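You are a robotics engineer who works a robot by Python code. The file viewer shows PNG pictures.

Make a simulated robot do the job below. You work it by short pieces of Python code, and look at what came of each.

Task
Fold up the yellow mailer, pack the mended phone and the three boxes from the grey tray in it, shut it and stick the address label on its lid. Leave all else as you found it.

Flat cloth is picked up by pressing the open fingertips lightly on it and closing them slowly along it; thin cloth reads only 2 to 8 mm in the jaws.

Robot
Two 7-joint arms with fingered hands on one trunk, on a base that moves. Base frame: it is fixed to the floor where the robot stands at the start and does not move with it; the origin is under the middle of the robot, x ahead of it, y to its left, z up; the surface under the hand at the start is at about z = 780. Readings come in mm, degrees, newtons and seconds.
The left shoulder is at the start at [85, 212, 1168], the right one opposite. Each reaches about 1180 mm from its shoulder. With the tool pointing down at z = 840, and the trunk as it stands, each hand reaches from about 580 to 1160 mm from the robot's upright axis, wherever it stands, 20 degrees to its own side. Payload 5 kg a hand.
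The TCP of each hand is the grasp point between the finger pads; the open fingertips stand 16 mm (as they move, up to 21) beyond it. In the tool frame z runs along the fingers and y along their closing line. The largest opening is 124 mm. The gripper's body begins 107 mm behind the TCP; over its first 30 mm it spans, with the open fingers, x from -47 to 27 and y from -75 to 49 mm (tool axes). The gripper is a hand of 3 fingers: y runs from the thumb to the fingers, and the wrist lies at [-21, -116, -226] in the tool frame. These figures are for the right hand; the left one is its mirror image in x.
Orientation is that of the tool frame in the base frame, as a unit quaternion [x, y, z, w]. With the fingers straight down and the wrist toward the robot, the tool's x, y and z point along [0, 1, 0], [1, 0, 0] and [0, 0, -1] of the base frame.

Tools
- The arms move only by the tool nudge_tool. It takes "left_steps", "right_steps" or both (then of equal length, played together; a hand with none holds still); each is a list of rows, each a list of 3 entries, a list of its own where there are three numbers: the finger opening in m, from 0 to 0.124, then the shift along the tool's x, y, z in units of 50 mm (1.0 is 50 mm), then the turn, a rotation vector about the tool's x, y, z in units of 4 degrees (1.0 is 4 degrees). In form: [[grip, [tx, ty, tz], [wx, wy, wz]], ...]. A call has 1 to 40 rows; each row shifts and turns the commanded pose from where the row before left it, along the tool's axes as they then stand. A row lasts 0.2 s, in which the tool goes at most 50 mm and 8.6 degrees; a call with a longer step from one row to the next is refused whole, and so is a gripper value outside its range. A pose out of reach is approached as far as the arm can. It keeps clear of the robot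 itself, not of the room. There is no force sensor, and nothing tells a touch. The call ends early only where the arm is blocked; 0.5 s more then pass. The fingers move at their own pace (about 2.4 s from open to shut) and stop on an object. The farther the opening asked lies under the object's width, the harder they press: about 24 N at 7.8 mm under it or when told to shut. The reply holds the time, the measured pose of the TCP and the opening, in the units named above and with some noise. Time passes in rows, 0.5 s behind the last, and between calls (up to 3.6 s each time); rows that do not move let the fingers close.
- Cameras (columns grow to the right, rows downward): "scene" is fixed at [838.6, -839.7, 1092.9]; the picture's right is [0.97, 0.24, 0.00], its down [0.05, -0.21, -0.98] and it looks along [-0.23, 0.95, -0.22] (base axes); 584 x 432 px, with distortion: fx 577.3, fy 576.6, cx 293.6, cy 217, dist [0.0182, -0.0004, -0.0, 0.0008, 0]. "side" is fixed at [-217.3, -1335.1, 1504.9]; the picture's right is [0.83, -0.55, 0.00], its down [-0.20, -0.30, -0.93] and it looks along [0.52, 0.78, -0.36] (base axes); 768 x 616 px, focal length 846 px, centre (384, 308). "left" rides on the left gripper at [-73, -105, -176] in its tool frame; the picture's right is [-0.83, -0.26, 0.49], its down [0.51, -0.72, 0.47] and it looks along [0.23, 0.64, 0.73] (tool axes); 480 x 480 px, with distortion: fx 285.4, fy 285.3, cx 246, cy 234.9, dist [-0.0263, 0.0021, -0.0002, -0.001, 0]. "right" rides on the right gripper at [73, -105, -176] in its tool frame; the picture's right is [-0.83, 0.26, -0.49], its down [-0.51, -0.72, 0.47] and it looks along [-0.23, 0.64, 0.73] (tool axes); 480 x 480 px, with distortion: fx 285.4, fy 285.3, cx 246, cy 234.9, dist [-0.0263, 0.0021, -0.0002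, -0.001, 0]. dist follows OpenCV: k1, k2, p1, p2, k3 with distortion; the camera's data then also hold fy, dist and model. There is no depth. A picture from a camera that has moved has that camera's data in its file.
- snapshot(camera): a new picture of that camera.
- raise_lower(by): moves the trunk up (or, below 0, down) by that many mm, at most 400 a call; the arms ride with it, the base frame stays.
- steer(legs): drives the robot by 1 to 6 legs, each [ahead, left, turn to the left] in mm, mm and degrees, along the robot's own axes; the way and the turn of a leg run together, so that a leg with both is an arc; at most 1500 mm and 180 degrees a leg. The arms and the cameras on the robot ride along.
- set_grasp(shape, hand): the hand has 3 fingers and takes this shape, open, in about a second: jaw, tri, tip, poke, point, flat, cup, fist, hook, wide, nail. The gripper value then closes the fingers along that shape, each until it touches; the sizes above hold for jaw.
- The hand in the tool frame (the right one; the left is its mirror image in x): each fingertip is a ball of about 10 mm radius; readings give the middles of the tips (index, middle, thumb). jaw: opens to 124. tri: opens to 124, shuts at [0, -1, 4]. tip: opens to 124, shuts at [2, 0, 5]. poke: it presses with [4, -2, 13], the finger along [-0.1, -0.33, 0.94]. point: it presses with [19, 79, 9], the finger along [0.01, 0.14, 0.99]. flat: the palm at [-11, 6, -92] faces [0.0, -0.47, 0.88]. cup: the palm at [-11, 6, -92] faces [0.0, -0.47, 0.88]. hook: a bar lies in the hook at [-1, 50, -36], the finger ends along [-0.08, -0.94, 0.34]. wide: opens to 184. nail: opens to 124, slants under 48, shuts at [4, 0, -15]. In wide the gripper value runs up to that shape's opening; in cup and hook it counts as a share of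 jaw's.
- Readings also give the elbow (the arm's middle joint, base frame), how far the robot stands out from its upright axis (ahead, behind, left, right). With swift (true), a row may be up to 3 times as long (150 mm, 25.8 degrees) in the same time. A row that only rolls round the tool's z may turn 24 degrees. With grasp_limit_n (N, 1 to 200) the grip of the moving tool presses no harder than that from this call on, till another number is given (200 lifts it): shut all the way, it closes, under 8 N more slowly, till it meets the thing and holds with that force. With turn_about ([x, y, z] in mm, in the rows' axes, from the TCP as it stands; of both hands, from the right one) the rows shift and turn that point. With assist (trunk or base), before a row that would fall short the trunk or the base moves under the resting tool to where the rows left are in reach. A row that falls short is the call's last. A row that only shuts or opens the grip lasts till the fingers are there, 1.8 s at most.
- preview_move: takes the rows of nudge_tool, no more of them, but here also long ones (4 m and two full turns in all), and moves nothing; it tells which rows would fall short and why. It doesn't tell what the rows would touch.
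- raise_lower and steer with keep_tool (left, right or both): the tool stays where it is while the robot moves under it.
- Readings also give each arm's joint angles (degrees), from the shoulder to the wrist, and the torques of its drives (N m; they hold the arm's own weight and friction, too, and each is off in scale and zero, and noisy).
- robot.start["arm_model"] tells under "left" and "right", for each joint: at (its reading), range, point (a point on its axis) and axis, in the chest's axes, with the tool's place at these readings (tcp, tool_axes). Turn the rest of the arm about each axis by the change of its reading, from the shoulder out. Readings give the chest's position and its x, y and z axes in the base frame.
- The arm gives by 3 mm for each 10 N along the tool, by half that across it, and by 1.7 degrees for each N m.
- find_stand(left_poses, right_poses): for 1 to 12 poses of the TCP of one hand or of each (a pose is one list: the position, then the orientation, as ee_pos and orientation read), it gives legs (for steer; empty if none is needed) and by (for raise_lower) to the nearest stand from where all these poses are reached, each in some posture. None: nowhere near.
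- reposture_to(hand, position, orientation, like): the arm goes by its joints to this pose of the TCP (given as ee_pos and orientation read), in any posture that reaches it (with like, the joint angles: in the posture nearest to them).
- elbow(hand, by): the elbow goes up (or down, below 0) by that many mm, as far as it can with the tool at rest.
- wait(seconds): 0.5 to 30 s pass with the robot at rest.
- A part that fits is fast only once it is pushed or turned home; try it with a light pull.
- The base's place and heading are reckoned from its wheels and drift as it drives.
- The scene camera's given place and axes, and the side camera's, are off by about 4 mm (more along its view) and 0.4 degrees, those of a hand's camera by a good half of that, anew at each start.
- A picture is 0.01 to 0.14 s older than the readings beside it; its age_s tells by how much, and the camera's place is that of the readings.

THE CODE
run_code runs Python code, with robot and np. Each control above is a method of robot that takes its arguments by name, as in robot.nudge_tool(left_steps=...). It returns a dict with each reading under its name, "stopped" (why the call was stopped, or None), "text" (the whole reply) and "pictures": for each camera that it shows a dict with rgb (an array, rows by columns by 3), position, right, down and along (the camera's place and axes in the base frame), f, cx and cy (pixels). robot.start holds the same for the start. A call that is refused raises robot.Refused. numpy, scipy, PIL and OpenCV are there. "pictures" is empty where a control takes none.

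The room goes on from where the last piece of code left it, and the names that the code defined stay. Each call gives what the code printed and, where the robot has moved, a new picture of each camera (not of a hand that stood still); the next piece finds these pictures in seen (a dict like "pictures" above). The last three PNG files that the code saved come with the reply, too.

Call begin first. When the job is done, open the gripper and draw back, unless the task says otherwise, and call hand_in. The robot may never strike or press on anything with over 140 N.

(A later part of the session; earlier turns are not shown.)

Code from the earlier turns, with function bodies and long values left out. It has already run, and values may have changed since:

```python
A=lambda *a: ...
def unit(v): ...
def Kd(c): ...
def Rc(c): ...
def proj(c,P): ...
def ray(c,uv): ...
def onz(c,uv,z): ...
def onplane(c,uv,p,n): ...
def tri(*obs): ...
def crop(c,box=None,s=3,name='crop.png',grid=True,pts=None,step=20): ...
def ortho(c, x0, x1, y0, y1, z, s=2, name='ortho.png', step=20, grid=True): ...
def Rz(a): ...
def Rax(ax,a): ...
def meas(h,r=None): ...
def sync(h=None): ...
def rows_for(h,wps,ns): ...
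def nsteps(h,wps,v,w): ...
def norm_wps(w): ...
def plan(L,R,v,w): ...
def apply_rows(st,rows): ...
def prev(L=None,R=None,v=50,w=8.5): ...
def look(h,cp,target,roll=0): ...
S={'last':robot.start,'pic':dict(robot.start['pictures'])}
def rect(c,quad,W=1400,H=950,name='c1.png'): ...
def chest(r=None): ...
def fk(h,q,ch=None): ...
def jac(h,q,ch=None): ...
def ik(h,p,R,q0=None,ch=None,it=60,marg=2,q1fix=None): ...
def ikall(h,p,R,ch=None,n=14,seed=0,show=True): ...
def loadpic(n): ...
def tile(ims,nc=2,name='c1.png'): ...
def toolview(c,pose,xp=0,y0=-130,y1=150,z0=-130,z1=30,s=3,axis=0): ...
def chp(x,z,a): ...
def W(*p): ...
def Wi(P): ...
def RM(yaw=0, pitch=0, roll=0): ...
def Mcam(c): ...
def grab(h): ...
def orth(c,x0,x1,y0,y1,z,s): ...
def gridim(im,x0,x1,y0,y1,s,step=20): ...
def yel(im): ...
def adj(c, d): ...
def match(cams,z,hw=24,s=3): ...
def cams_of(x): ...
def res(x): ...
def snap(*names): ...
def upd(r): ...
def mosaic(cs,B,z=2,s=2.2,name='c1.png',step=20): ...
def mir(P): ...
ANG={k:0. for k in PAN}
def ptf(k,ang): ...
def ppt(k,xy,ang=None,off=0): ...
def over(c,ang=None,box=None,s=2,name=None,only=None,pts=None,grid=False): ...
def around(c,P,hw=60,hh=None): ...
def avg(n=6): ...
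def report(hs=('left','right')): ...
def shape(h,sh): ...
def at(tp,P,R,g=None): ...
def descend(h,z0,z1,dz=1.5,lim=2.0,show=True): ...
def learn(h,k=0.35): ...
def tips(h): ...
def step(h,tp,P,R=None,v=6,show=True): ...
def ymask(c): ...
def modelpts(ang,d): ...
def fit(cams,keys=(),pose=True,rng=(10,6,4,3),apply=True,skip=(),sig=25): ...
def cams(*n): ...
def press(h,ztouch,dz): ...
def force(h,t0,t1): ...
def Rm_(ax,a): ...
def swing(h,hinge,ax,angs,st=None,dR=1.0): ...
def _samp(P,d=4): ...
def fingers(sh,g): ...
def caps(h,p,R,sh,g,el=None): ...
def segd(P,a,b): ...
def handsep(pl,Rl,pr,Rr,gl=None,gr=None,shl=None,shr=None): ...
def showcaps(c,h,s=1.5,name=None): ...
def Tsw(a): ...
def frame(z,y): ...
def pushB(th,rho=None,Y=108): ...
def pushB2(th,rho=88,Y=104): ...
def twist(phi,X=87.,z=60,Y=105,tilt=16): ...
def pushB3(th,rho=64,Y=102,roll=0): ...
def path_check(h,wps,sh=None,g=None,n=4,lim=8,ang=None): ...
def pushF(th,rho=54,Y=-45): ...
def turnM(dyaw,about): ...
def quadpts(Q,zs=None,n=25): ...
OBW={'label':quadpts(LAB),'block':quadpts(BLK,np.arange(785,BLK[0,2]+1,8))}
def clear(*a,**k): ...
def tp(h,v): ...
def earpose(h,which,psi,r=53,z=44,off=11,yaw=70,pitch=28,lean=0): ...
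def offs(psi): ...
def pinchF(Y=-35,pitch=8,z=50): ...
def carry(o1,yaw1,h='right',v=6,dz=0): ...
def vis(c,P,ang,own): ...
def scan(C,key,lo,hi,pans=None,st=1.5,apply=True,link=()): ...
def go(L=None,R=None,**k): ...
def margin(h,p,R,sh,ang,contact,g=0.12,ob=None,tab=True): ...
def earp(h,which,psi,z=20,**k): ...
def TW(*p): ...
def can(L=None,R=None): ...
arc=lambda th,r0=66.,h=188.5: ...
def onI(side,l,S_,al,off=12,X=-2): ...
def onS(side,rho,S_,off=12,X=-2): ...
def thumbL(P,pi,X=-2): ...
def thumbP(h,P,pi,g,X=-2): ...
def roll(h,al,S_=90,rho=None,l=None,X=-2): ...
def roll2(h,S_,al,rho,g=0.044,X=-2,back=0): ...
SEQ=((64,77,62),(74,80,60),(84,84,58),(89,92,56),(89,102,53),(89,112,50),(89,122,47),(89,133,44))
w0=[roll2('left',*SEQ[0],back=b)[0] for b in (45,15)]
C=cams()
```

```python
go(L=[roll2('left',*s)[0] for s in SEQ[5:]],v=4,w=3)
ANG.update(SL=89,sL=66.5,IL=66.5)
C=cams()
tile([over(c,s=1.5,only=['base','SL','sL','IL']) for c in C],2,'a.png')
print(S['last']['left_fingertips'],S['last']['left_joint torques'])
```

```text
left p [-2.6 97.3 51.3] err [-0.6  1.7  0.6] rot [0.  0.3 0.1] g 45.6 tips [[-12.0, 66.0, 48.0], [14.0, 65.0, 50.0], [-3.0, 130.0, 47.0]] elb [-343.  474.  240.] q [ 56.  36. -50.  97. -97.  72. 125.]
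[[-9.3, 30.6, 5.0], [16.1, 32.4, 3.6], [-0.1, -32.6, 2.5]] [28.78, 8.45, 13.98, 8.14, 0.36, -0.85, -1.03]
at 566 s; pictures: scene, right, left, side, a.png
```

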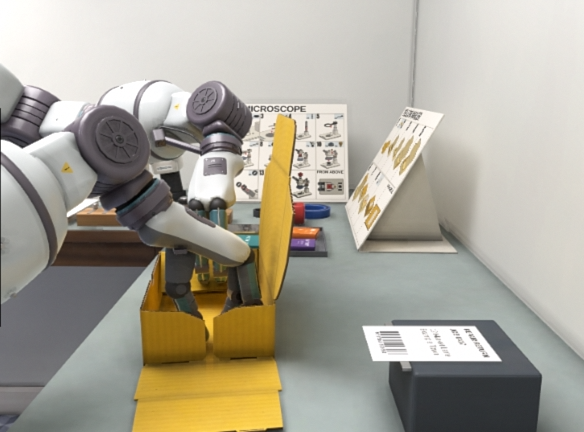

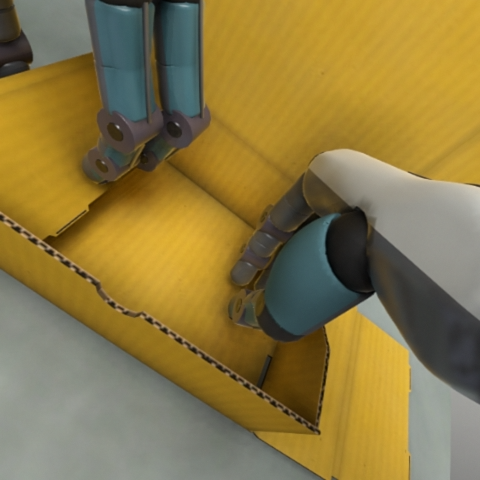

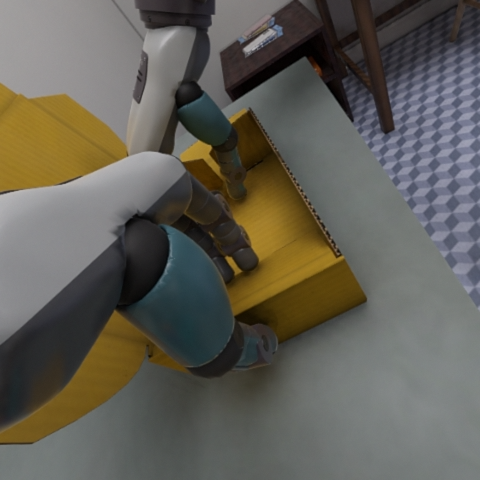

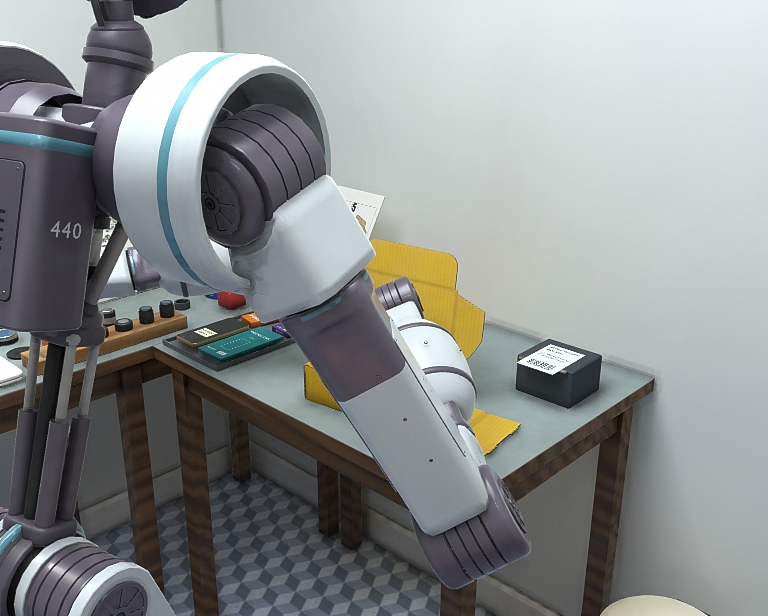

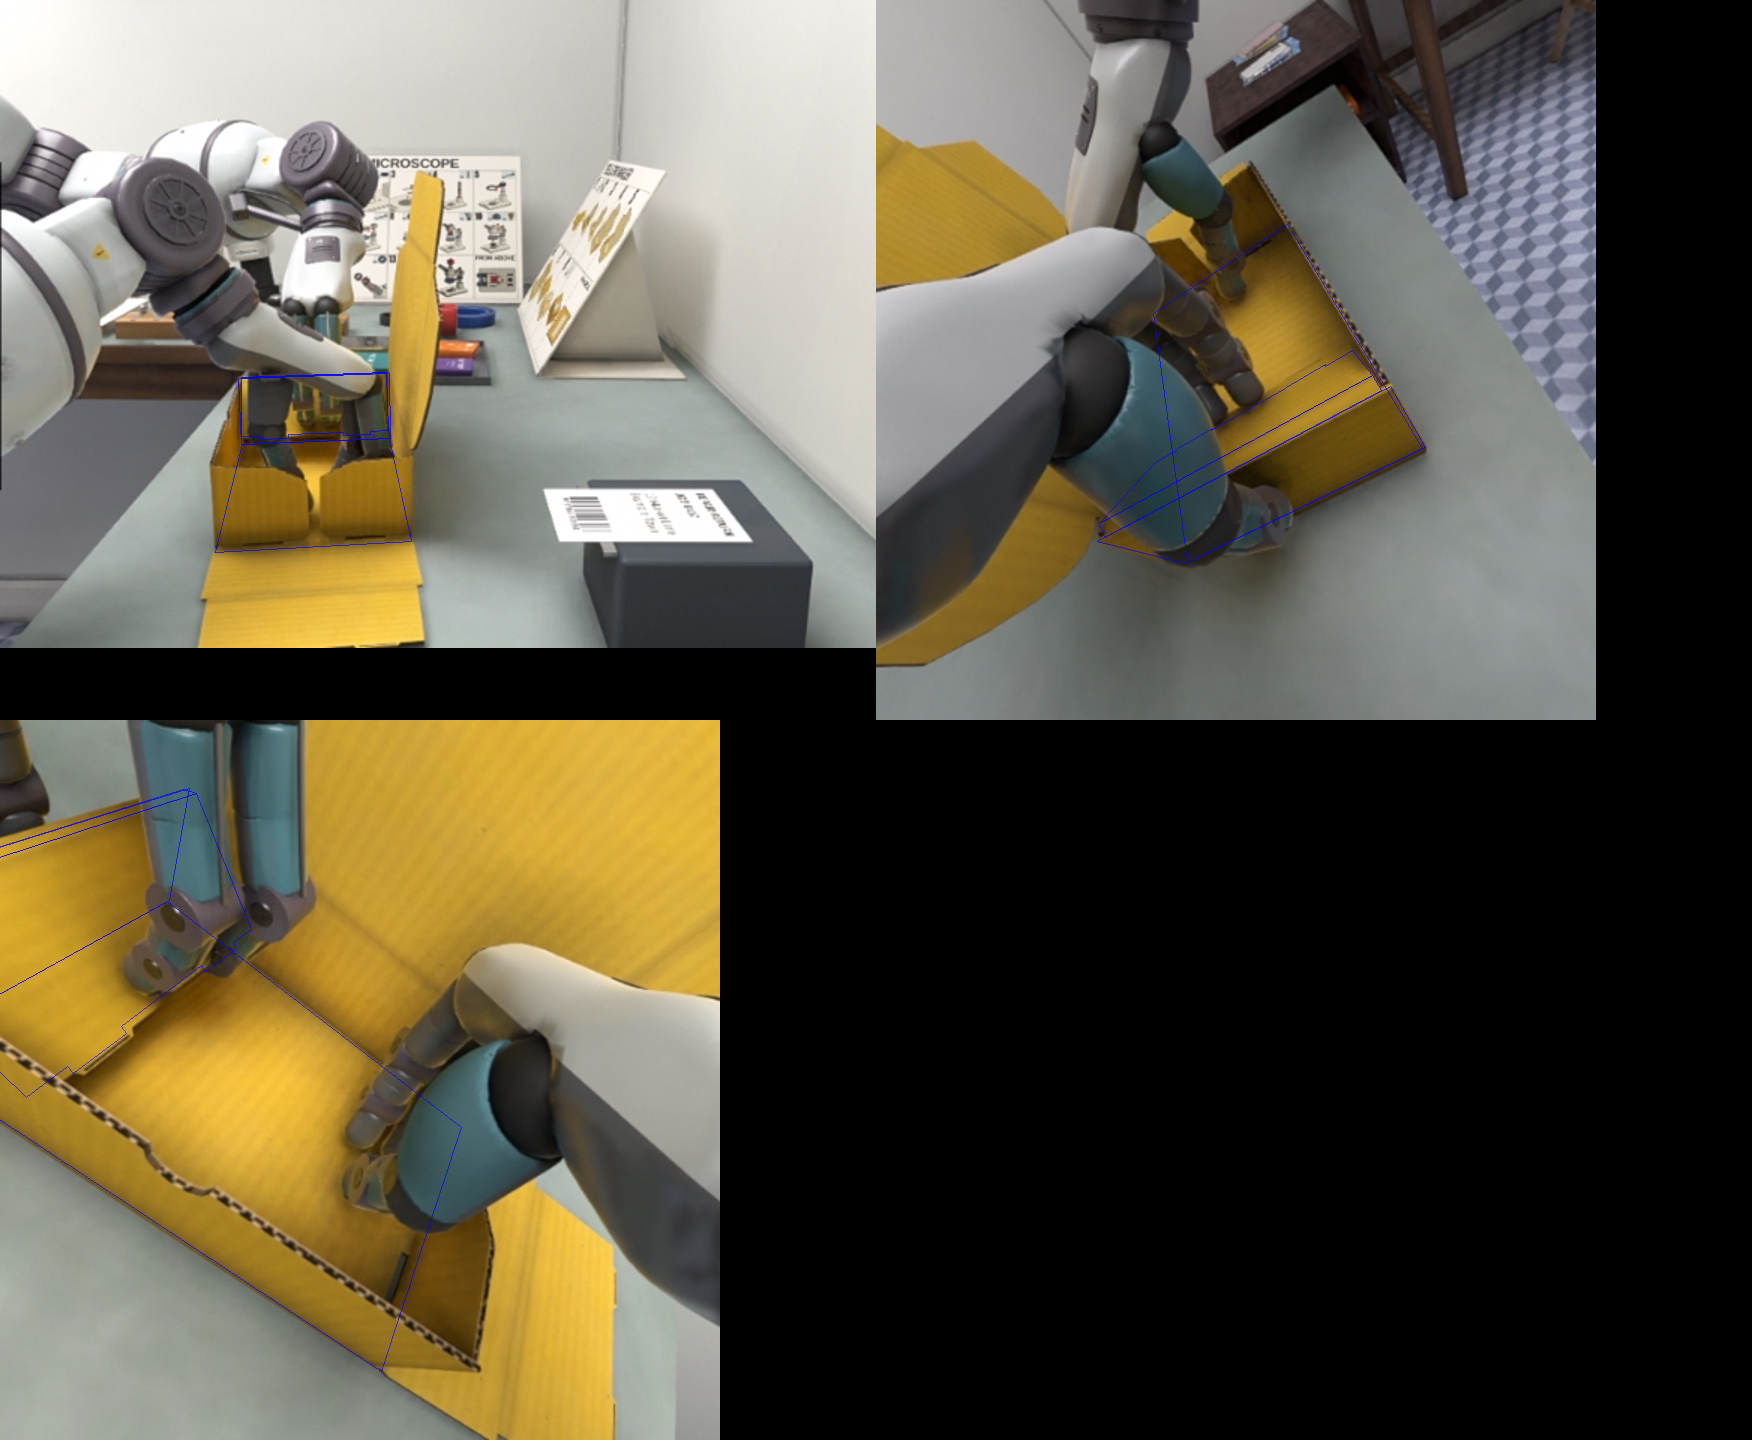

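```python
pR=Wi(S['right'][0]); print(pR)
go(R=(W(pR[0],pR[1],25),),v=5)
go(L=(W(-2,112,36),RM(-90,1),0.0),v=5.6,w=3)
upd(robot.wait(seconds=1)); report(['left'])
ANG.update(SL=90,sL=90,IL=90)
C=cams()
tile([over(c,s=1.5,only=['base','SL','sL','IL']) for c in C]+[crop(C[2],(0,30,200,230),3.6,None,False)],2,'a.png')
print(S['last']['left_fingertips'],S['last']['left_joint torques'])
```

```text
[  1.5 -64.3  11. ]
right p [  1.5 -65.3  25.6] err [ 0.  -0.9  0.6] rot [ 0.   0.  -0.1] g 6.6 tips [[14.0, -54.0, 21.0], [15.0, -79.0, 21.0], [-14.0, -67.0, 21.0]] elb [-399. -417.  128.] q [ 30.  28. -34. 118.   8. -81.  39.]
left p [ -1.4 113.2  36.4] err [0.6 1.2 0.4] rot [-0.2 -0.   0.2] g 35.4 tips [[-10.0, 87.0, 32.0], [15.0, 86.0, 32.0], [-2.0, 139.0, 33.0]] elb [-349.  481.  242.] q [ 56.  36. -51.  96. -98.  72. 124.]
left p [ -0.7 112.6  36.2] err [1.3 0.6 0.2] rot [-0.1 -0.   0.2] g 24.3 tips [[-8.0, 92.0, 32.0], [15.0, 92.0, 32.0], [-2.0, 131.0, 34.0]] elb [-349.  481.  242.] q [ 56.  36. -51.  96. -98.  72. 124.]
[[-7.8, 20.2, 4.7], [16.1, 20.7, 4.1], [-1.1, -18.4, 1.6]] [29.93, 9.19, 15.66, 9.27, 0.56, -1.03, -1.17]
at 570 s; pictures: scene, right, left, side, a.png
```

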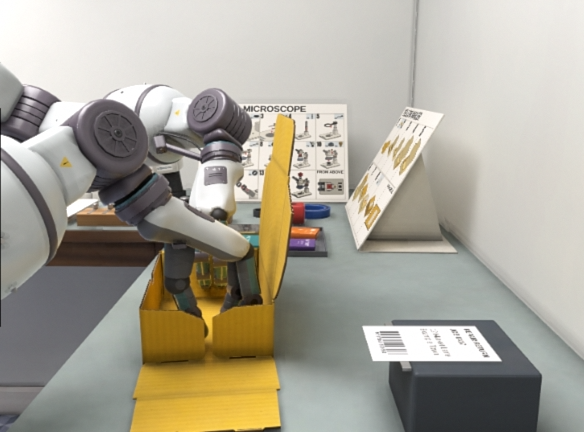

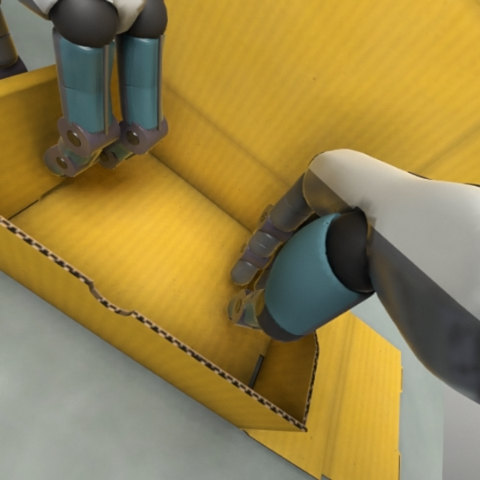

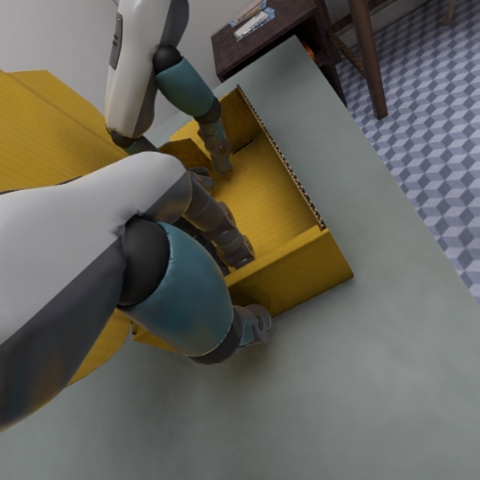

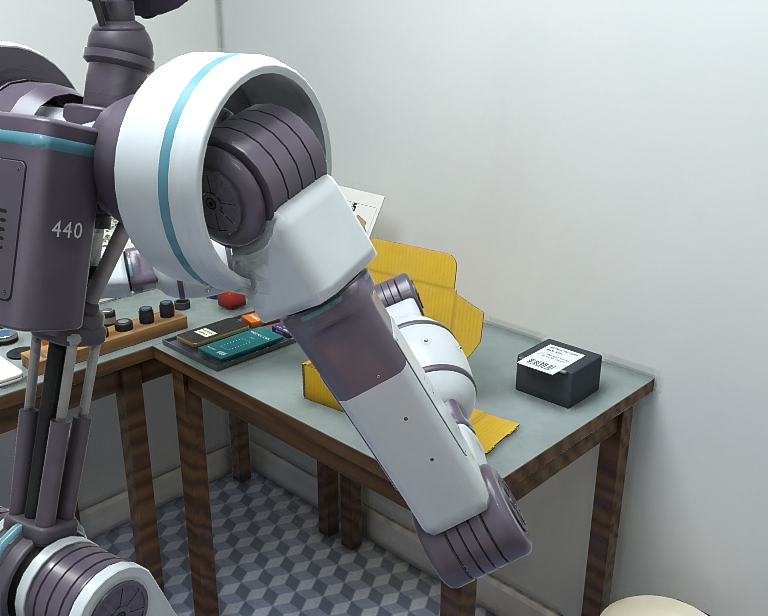

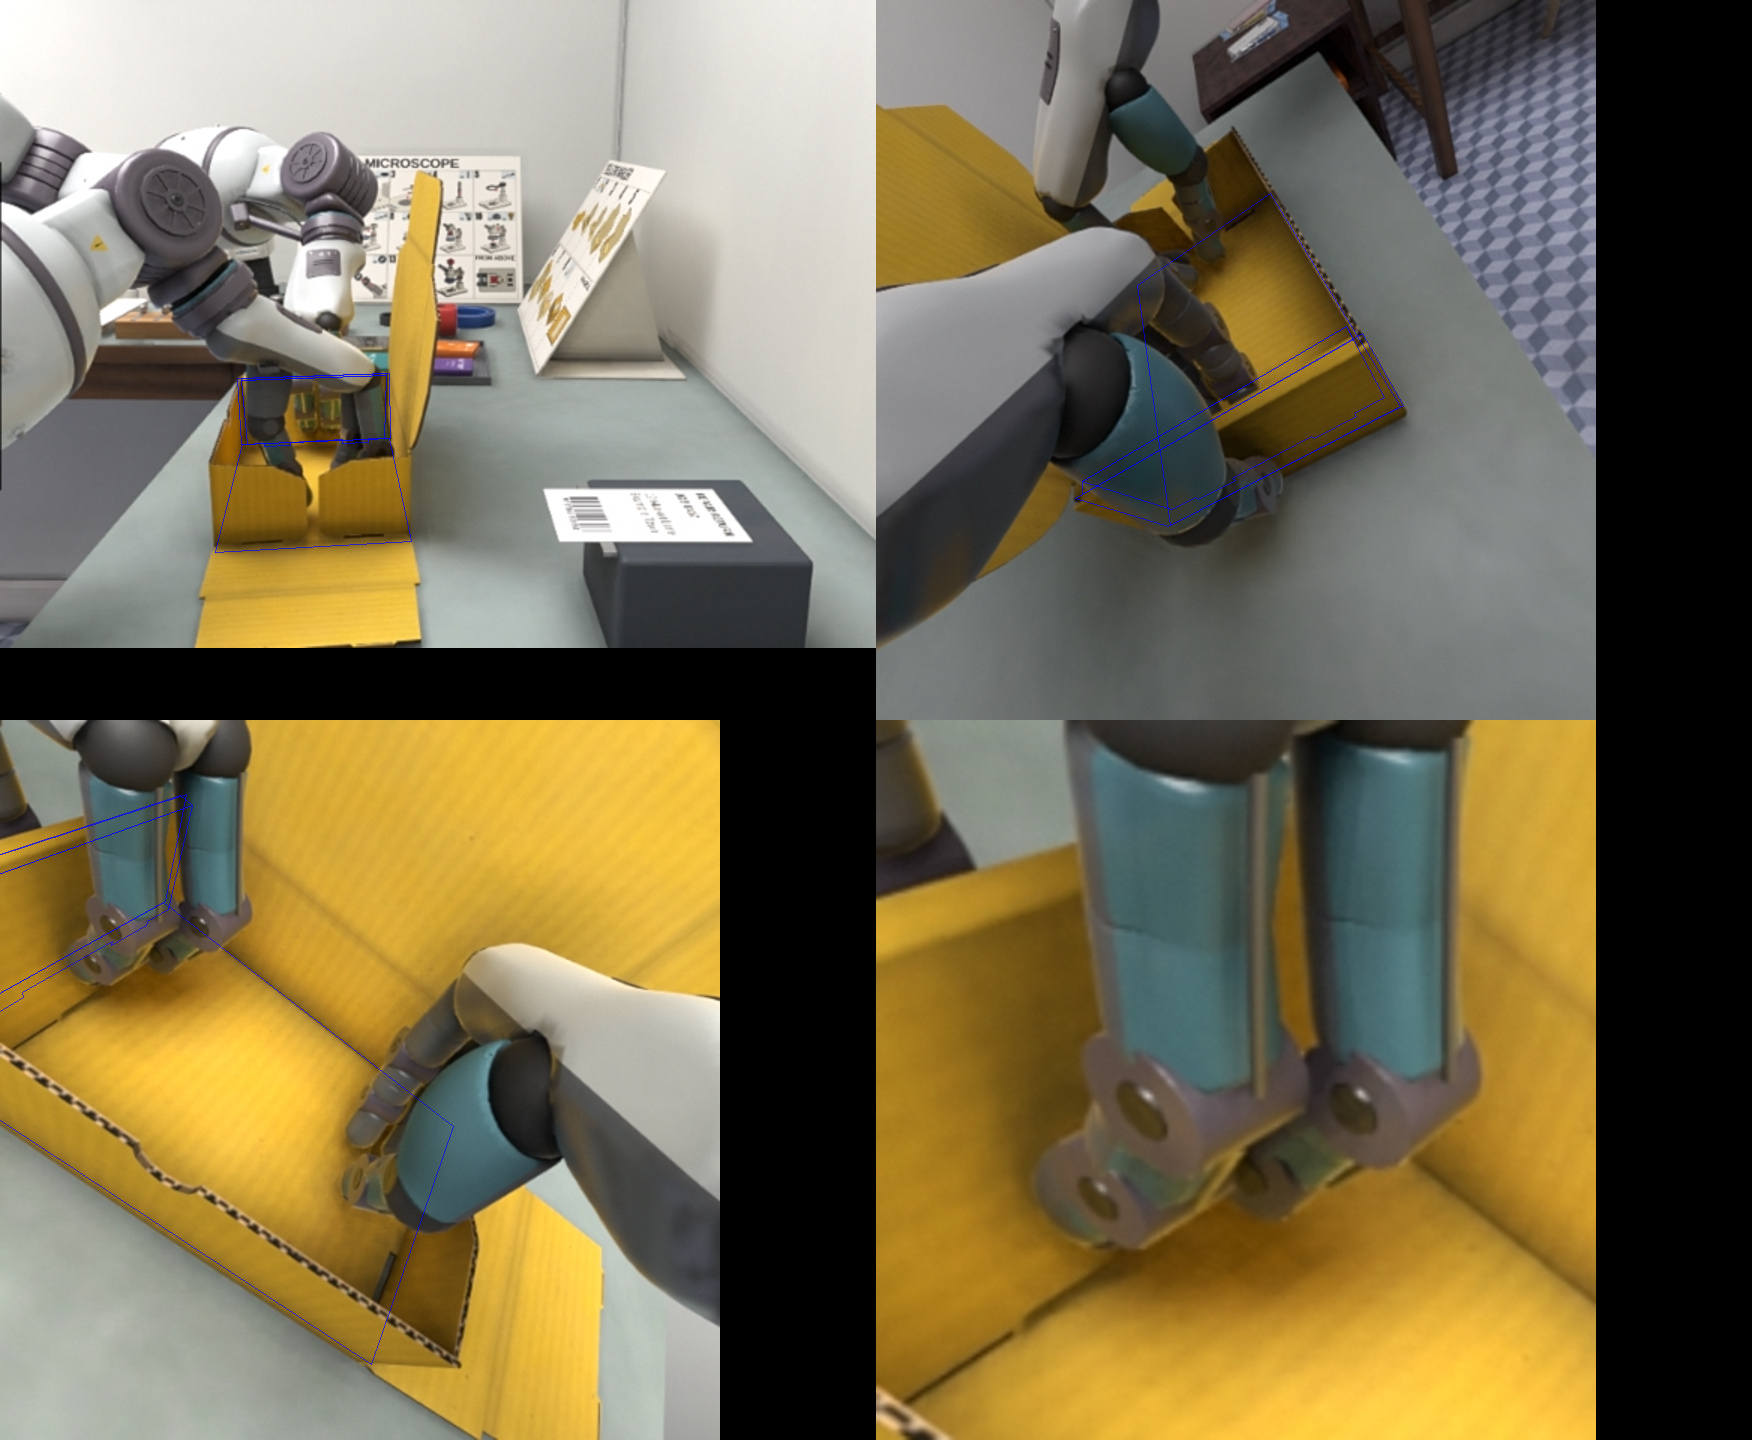

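```python
for i in range(3):
    upd(robot.wait(seconds=1)); print(S['last']['left_grip_width'],S['last']['left_fingertips'])
C=cams()
tile([over(c,s=1.5,only=['base','SL','sL','IL']) for c in C]+[crop(C[2],(0,30,200,230),3.6,None,False)],2,'a.png')
report()
```

```text
20.5 [[-8.7, 18.7, 4.8], [14.4, 19.1, 4.4], [-0.4, -17.9, 3.0]]
19.3 [[-7.6, 17.9, 5.6], [15.5, 18.1, 3.7], [-0.4, -17.9, 3.0]]
18.7 [[-7.6, 17.0, 3.9], [16.4, 17.7, 4.0], [0.6, -17.3, 3.0]]
left p [ -0.8 112.6  36.2] err [1.2 0.6 0.2] rot [-0.2 -0.   0.2] g 18.7 tips [[-8.0, 95.0, 33.0], [16.0, 95.0, 33.0], [-0.0, 130.0, 33.0]] elb [-349.  481.  242.] q [ 56.  36. -51.  96. -98.  72. 124.]
right p [ -0.9 -64.2  24.6] err [-2.4  0.1 -0.4] rot [ 0.   0.  -0.1] g 6.5 tips [[11.0, -53.0, 20.0], [13.0, -78.0, 20.0], [-15.0, -66.0, 20.0]] elb [-399. -417.  128.] q [ 30.  28. -34. 118.   8. -81.  40.]
at 575 s; pictures: scene, left, side, a.png
```

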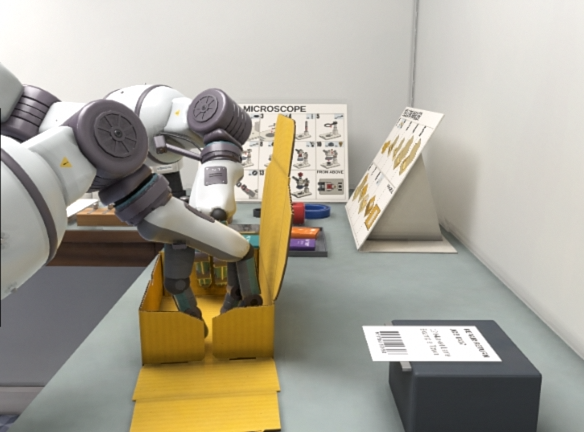

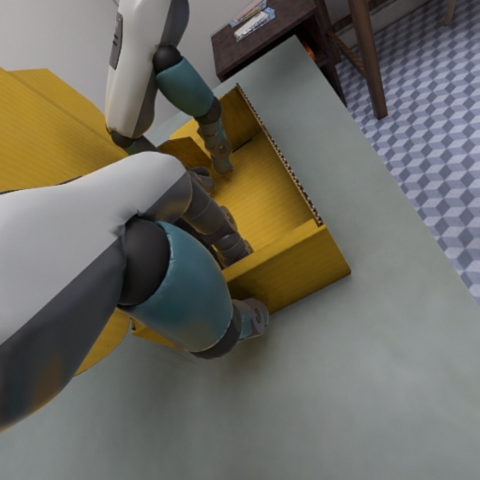

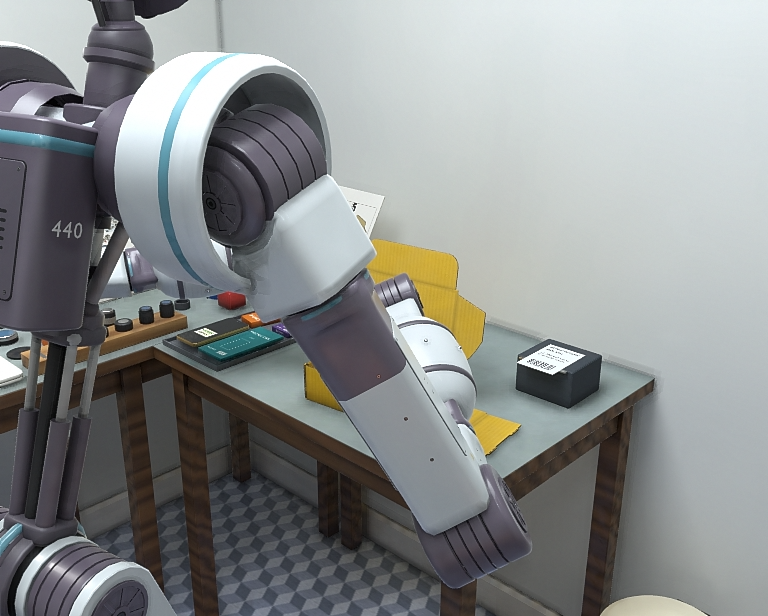

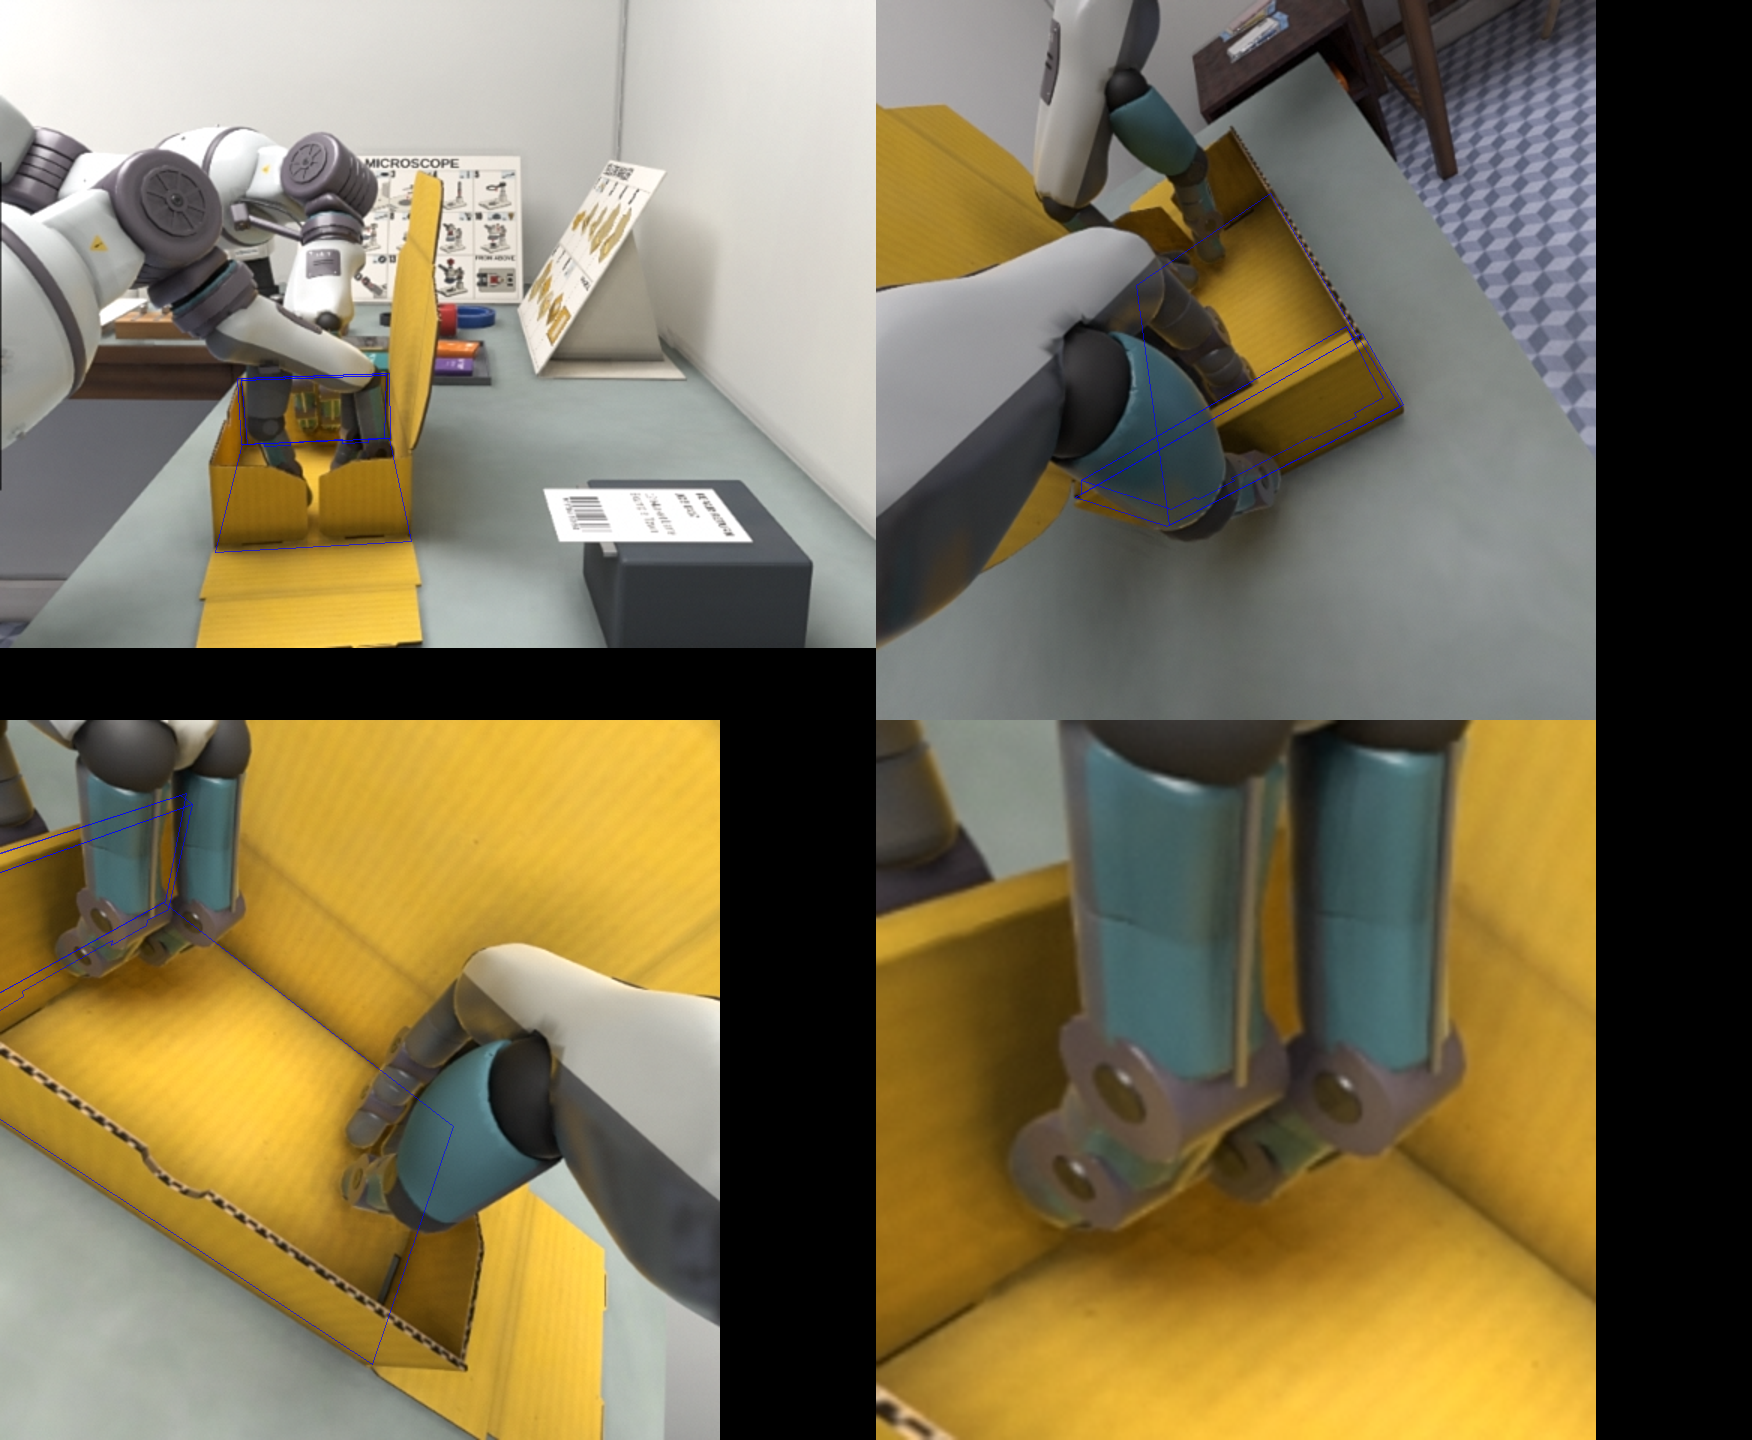

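```python
for i in range(3):
    r=upd(robot.nudge_tool(left_steps=[[0.0,[0,0,0],[0,0,0]]]*8,grasp_limit_n=200)); print(r['left_grip_width'],r['left_fingertips'],r['stopped'])
print(r['text'])
C=cams()
tile([crop(C[2],(0,30,200,230),3.6,None,False),crop(C[1],(200,180,400,380),3.6,None,False)],2,'a.png')
```

```text
11.6 [[-7.5, 12.7, 3.8], [15.5, 14.2, 3.4], [-0.1, -11.3, 1.6]] None
10.0 [[-8.4, 11.7, 4.1], [15.1, 13.7, 3.9], [-0.9, -11.1, 2.0]] None
10.1 [[-8.4, 11.7, 4.1], [15.1, 13.7, 3.9], [-0.9, -11.1, 2.0]] None
time_s: 582.0
left_ee_pos: [516.3, -43.1, 817.3]
left_orientation: [0.982, 0.188, 0.002, 0.009]
left_grip_width: 10.1
left_shape: jaw
left_fingertips: [[-8.4, 11.7, 4.1], [15.1, 13.7, 3.9], [-0.9, -11.1, 2.0]]
left_joint angles: [55.7, 36.3, -51.1, 96.1, -98.4, 72.2, 124.4]
left_joint torques: [29.56, 10.38, 15.68, 10.94, 0.38, -0.83, -1.11]
left_elbow: [61.3, 170.8, 1020.2]
right_ee_pos: [582.0, -206.3, 804.5]
right_orientation: [0.503, 0.864, 0.001, 0.0]
right_grip_width: 6.5
right_shape: jaw
right_fingertips: [[9.0, 13.7, 4.9], [-15.6, 11.8, 4.8], [0.2, -13.9, 4.4]]
right_joint angles: [30.2, 27.5, -34.0, 118.0, 7.7, -81.2, 39.5]
right_joint torques: [22.25, 6.88, 8.68, 14.05, -0.52, 1.07, 0.23]
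right_elbow: [340.9, -679.9, 908.2]
left joints allow a turn about the tool's z of: [330.0, -70.0]
trunk travel left (down, up): [-511.0, 52.0]
robot x, y, heading: [3.2, -389.7, 27.1]
stands out: [711.0, 260.0, 569.0, 506.0]
chest position: [24.4, -375.9, 1331.5]
chest axes: [[0.8457, 0.4372, -0.3061], [-0.4592, 0.8883, 0.0], [0.2719, 0.1405, 0.952]]
at 582 s; pictures: scene, left, side, a.png
```

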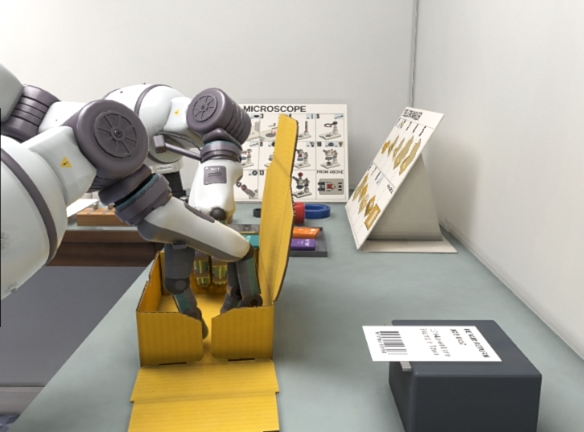

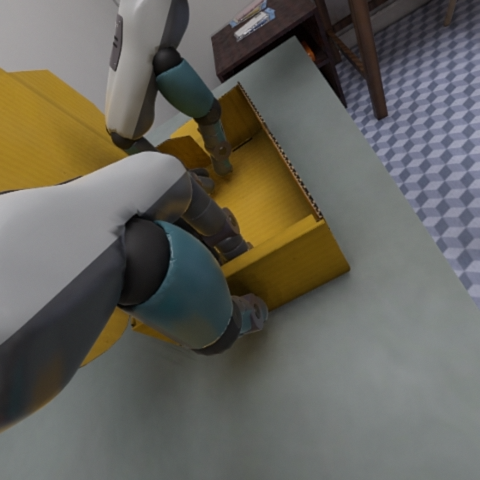

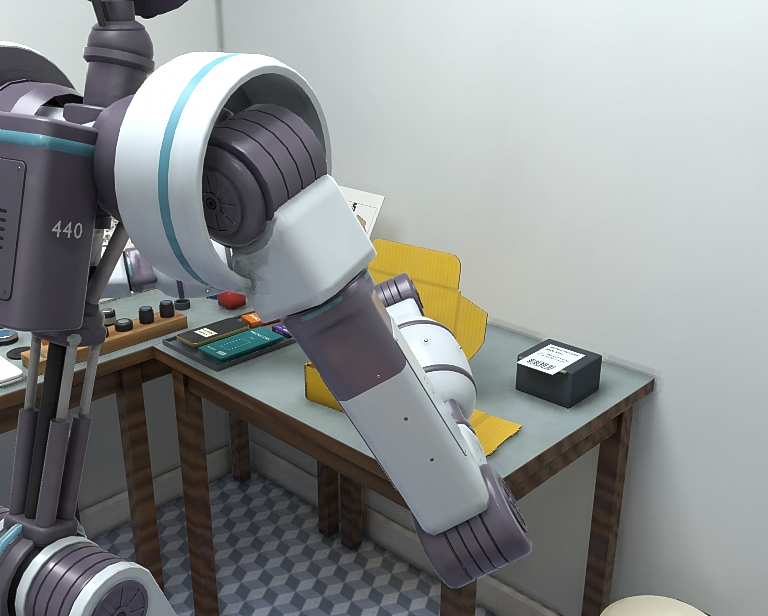

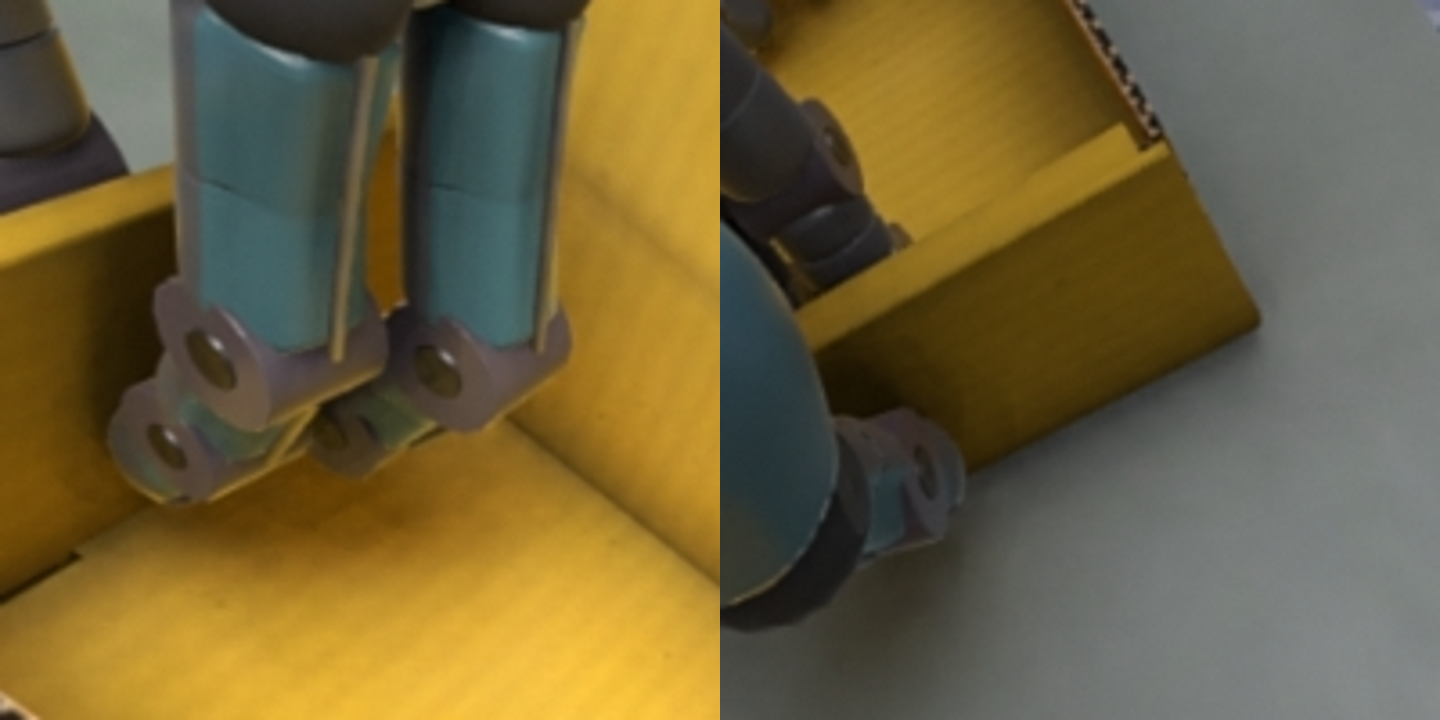

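```python
go(L=(None,None,0.05)); upd(robot.wait(seconds=1))
C=cams()
fit(C,['lid','B','F'],skip=('sL','IL'))
tile([over(c,s=1.5,only=['base','SL','sL','IL']) for c in C]+[crop(C[2],(0,30,200,230),3.6,None,False)],2,'a.png')
```

```text
left p [ -2.3 111.7  37.4] err [-0.3 -0.3  1.4] rot [-0.2 -0.   0.1] g 49.7 tips [[-9.0, 77.0, 34.0], [13.0, 77.0, 33.0], [-2.0, 147.0, 33.0]] elb [-347.  477.  240.] q [ 56.  36. -51.  96. -98.  72. 124.]
fit d [-3.1 -1.6 -0.4] {'lid': (-7.7, 3), 'B': (88.8, 0), 'F': (88.9, 99)} n 415 inl 0.78
at 585 s; pictures: scene, left, side, a.png
```

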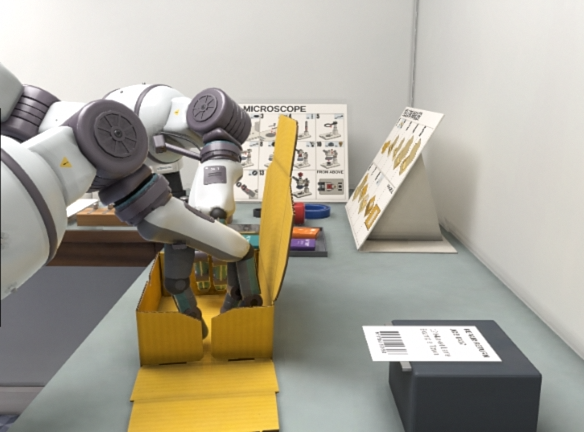

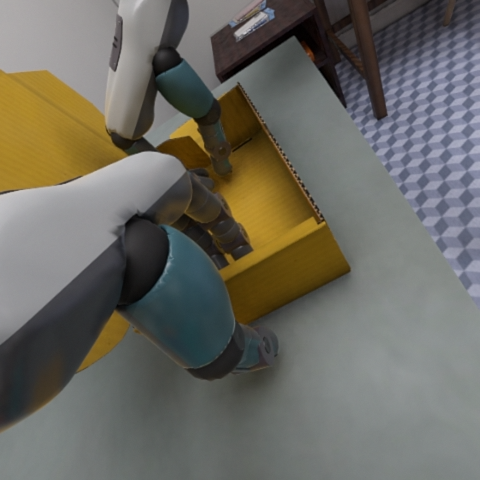

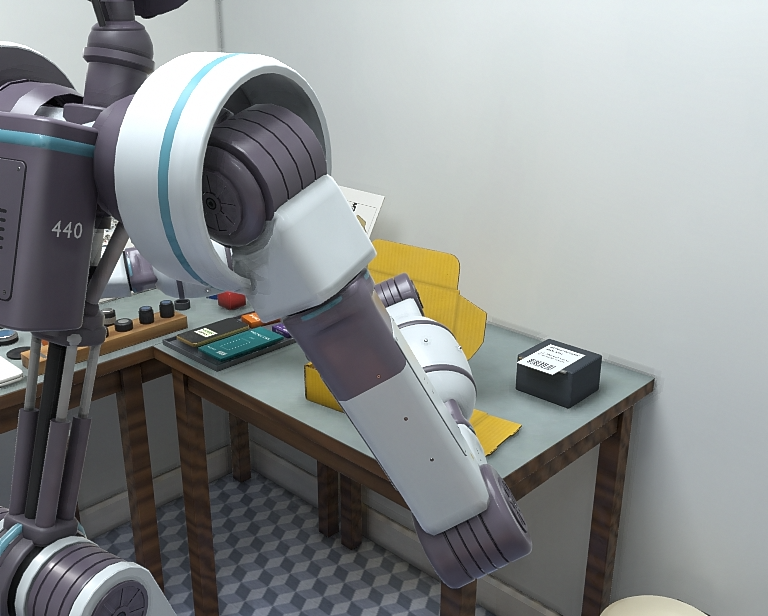

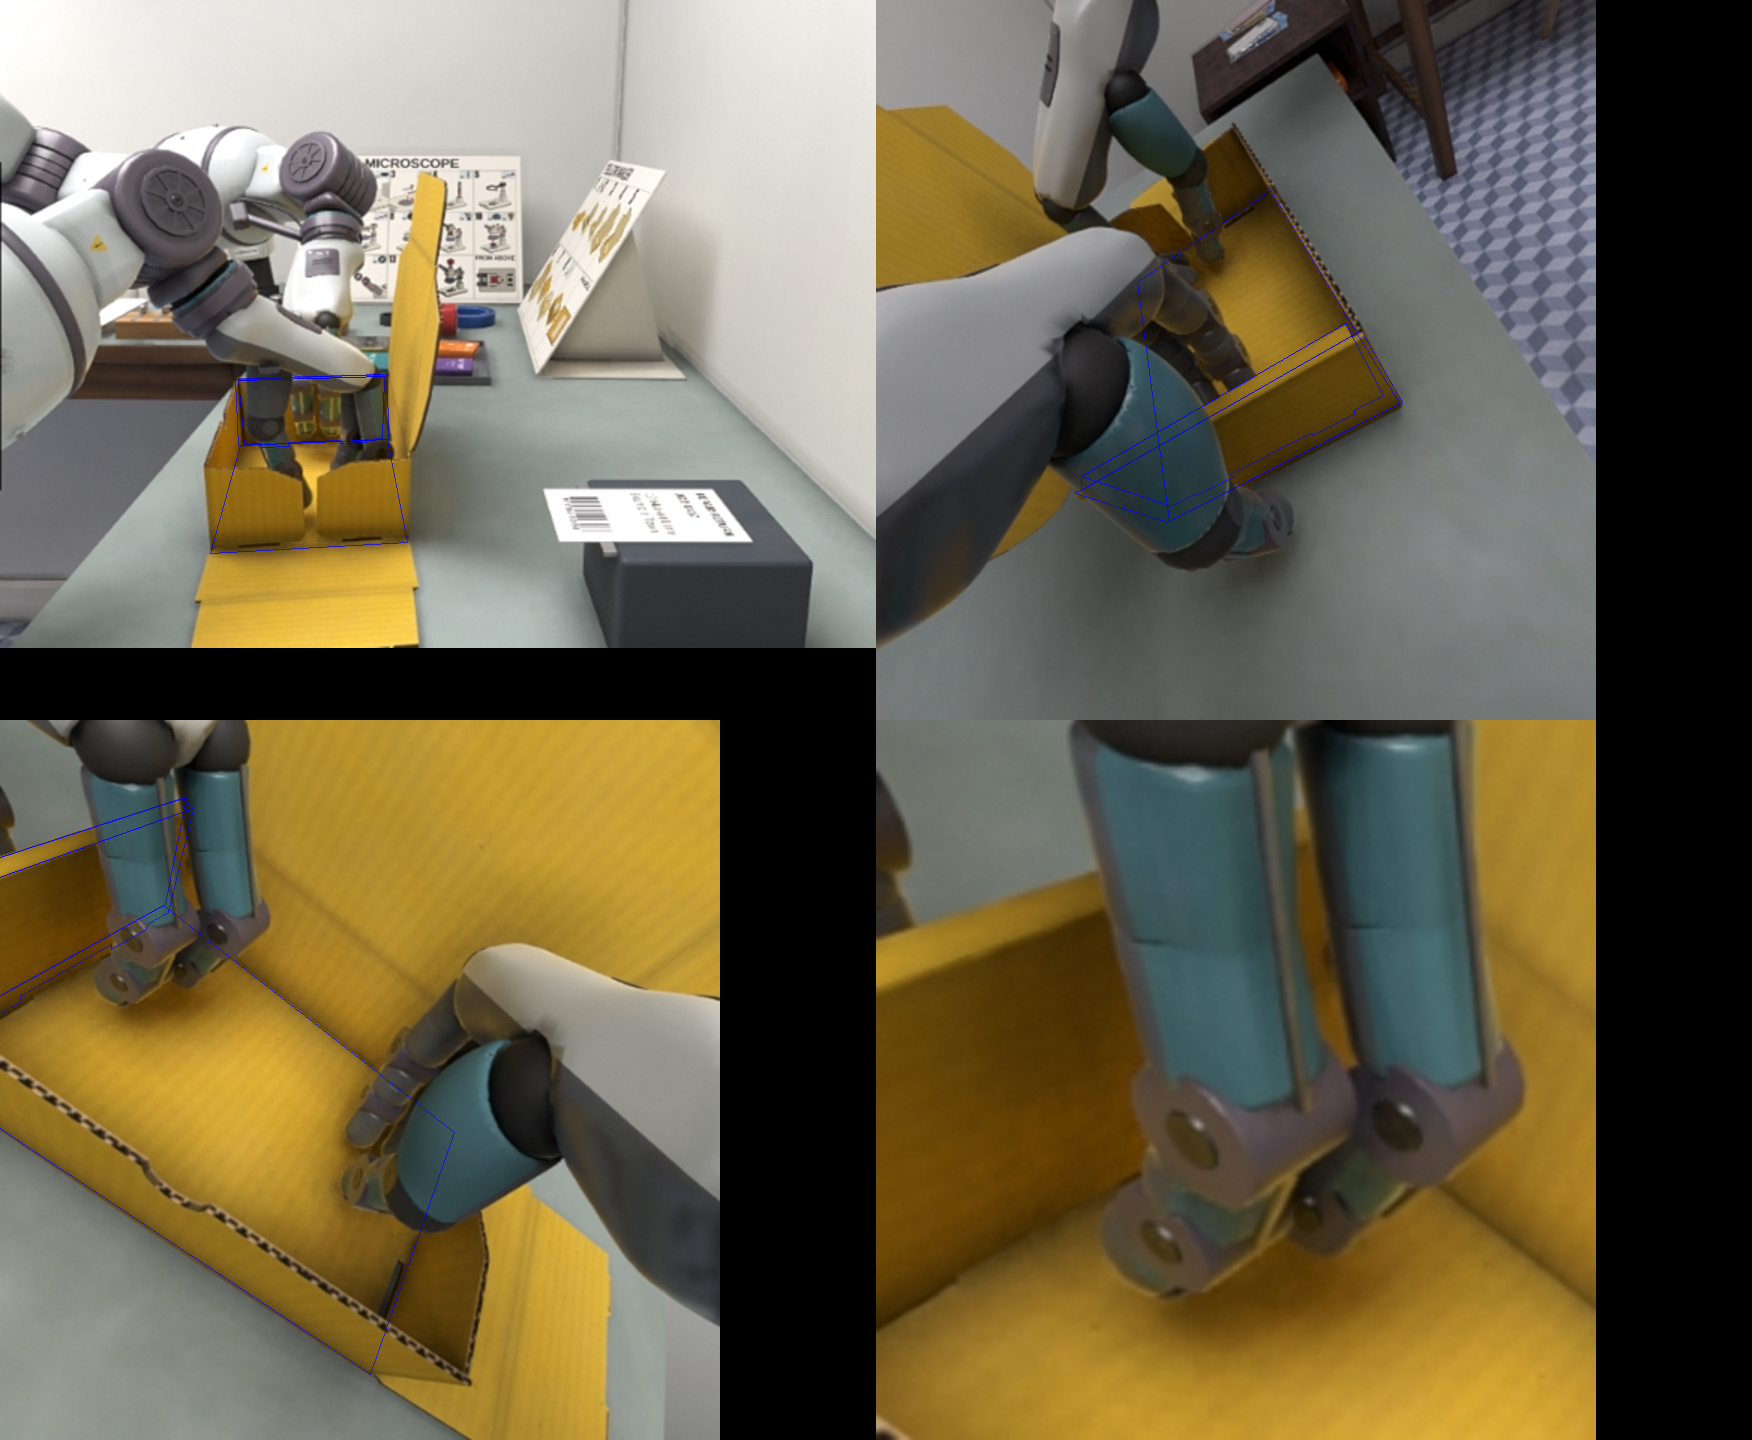

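```python
pl=Wi(S['left'][0])
go(L=(W(pl[0],pl[1],130),),v=15)
C=cams()
tile([crop(C[2],(0,30,200,230),3.6,None,False),over(C[2],box=(0,30,200,230),s=3.6,only=['base','SL','sL','IL']),over(C[1],s=1.5),over(C[0],s=1.2)],2,'a.png')
```

```text
left p [  0.2 112.7 130.1] err [-0.  -0.9  0.1] rot [ 0.1 -0.1  0.1] g 49.7 tips [[-7.0, 77.0, 126.0], [16.0, 78.0, 125.0], [-0.0, 149.0, 125.0]] elb [-331.  492.  270.] q [ 61.  38. -49. 102. -96.  78. 131.]
at 587 s; pictures: scene, left, side, a.png
```

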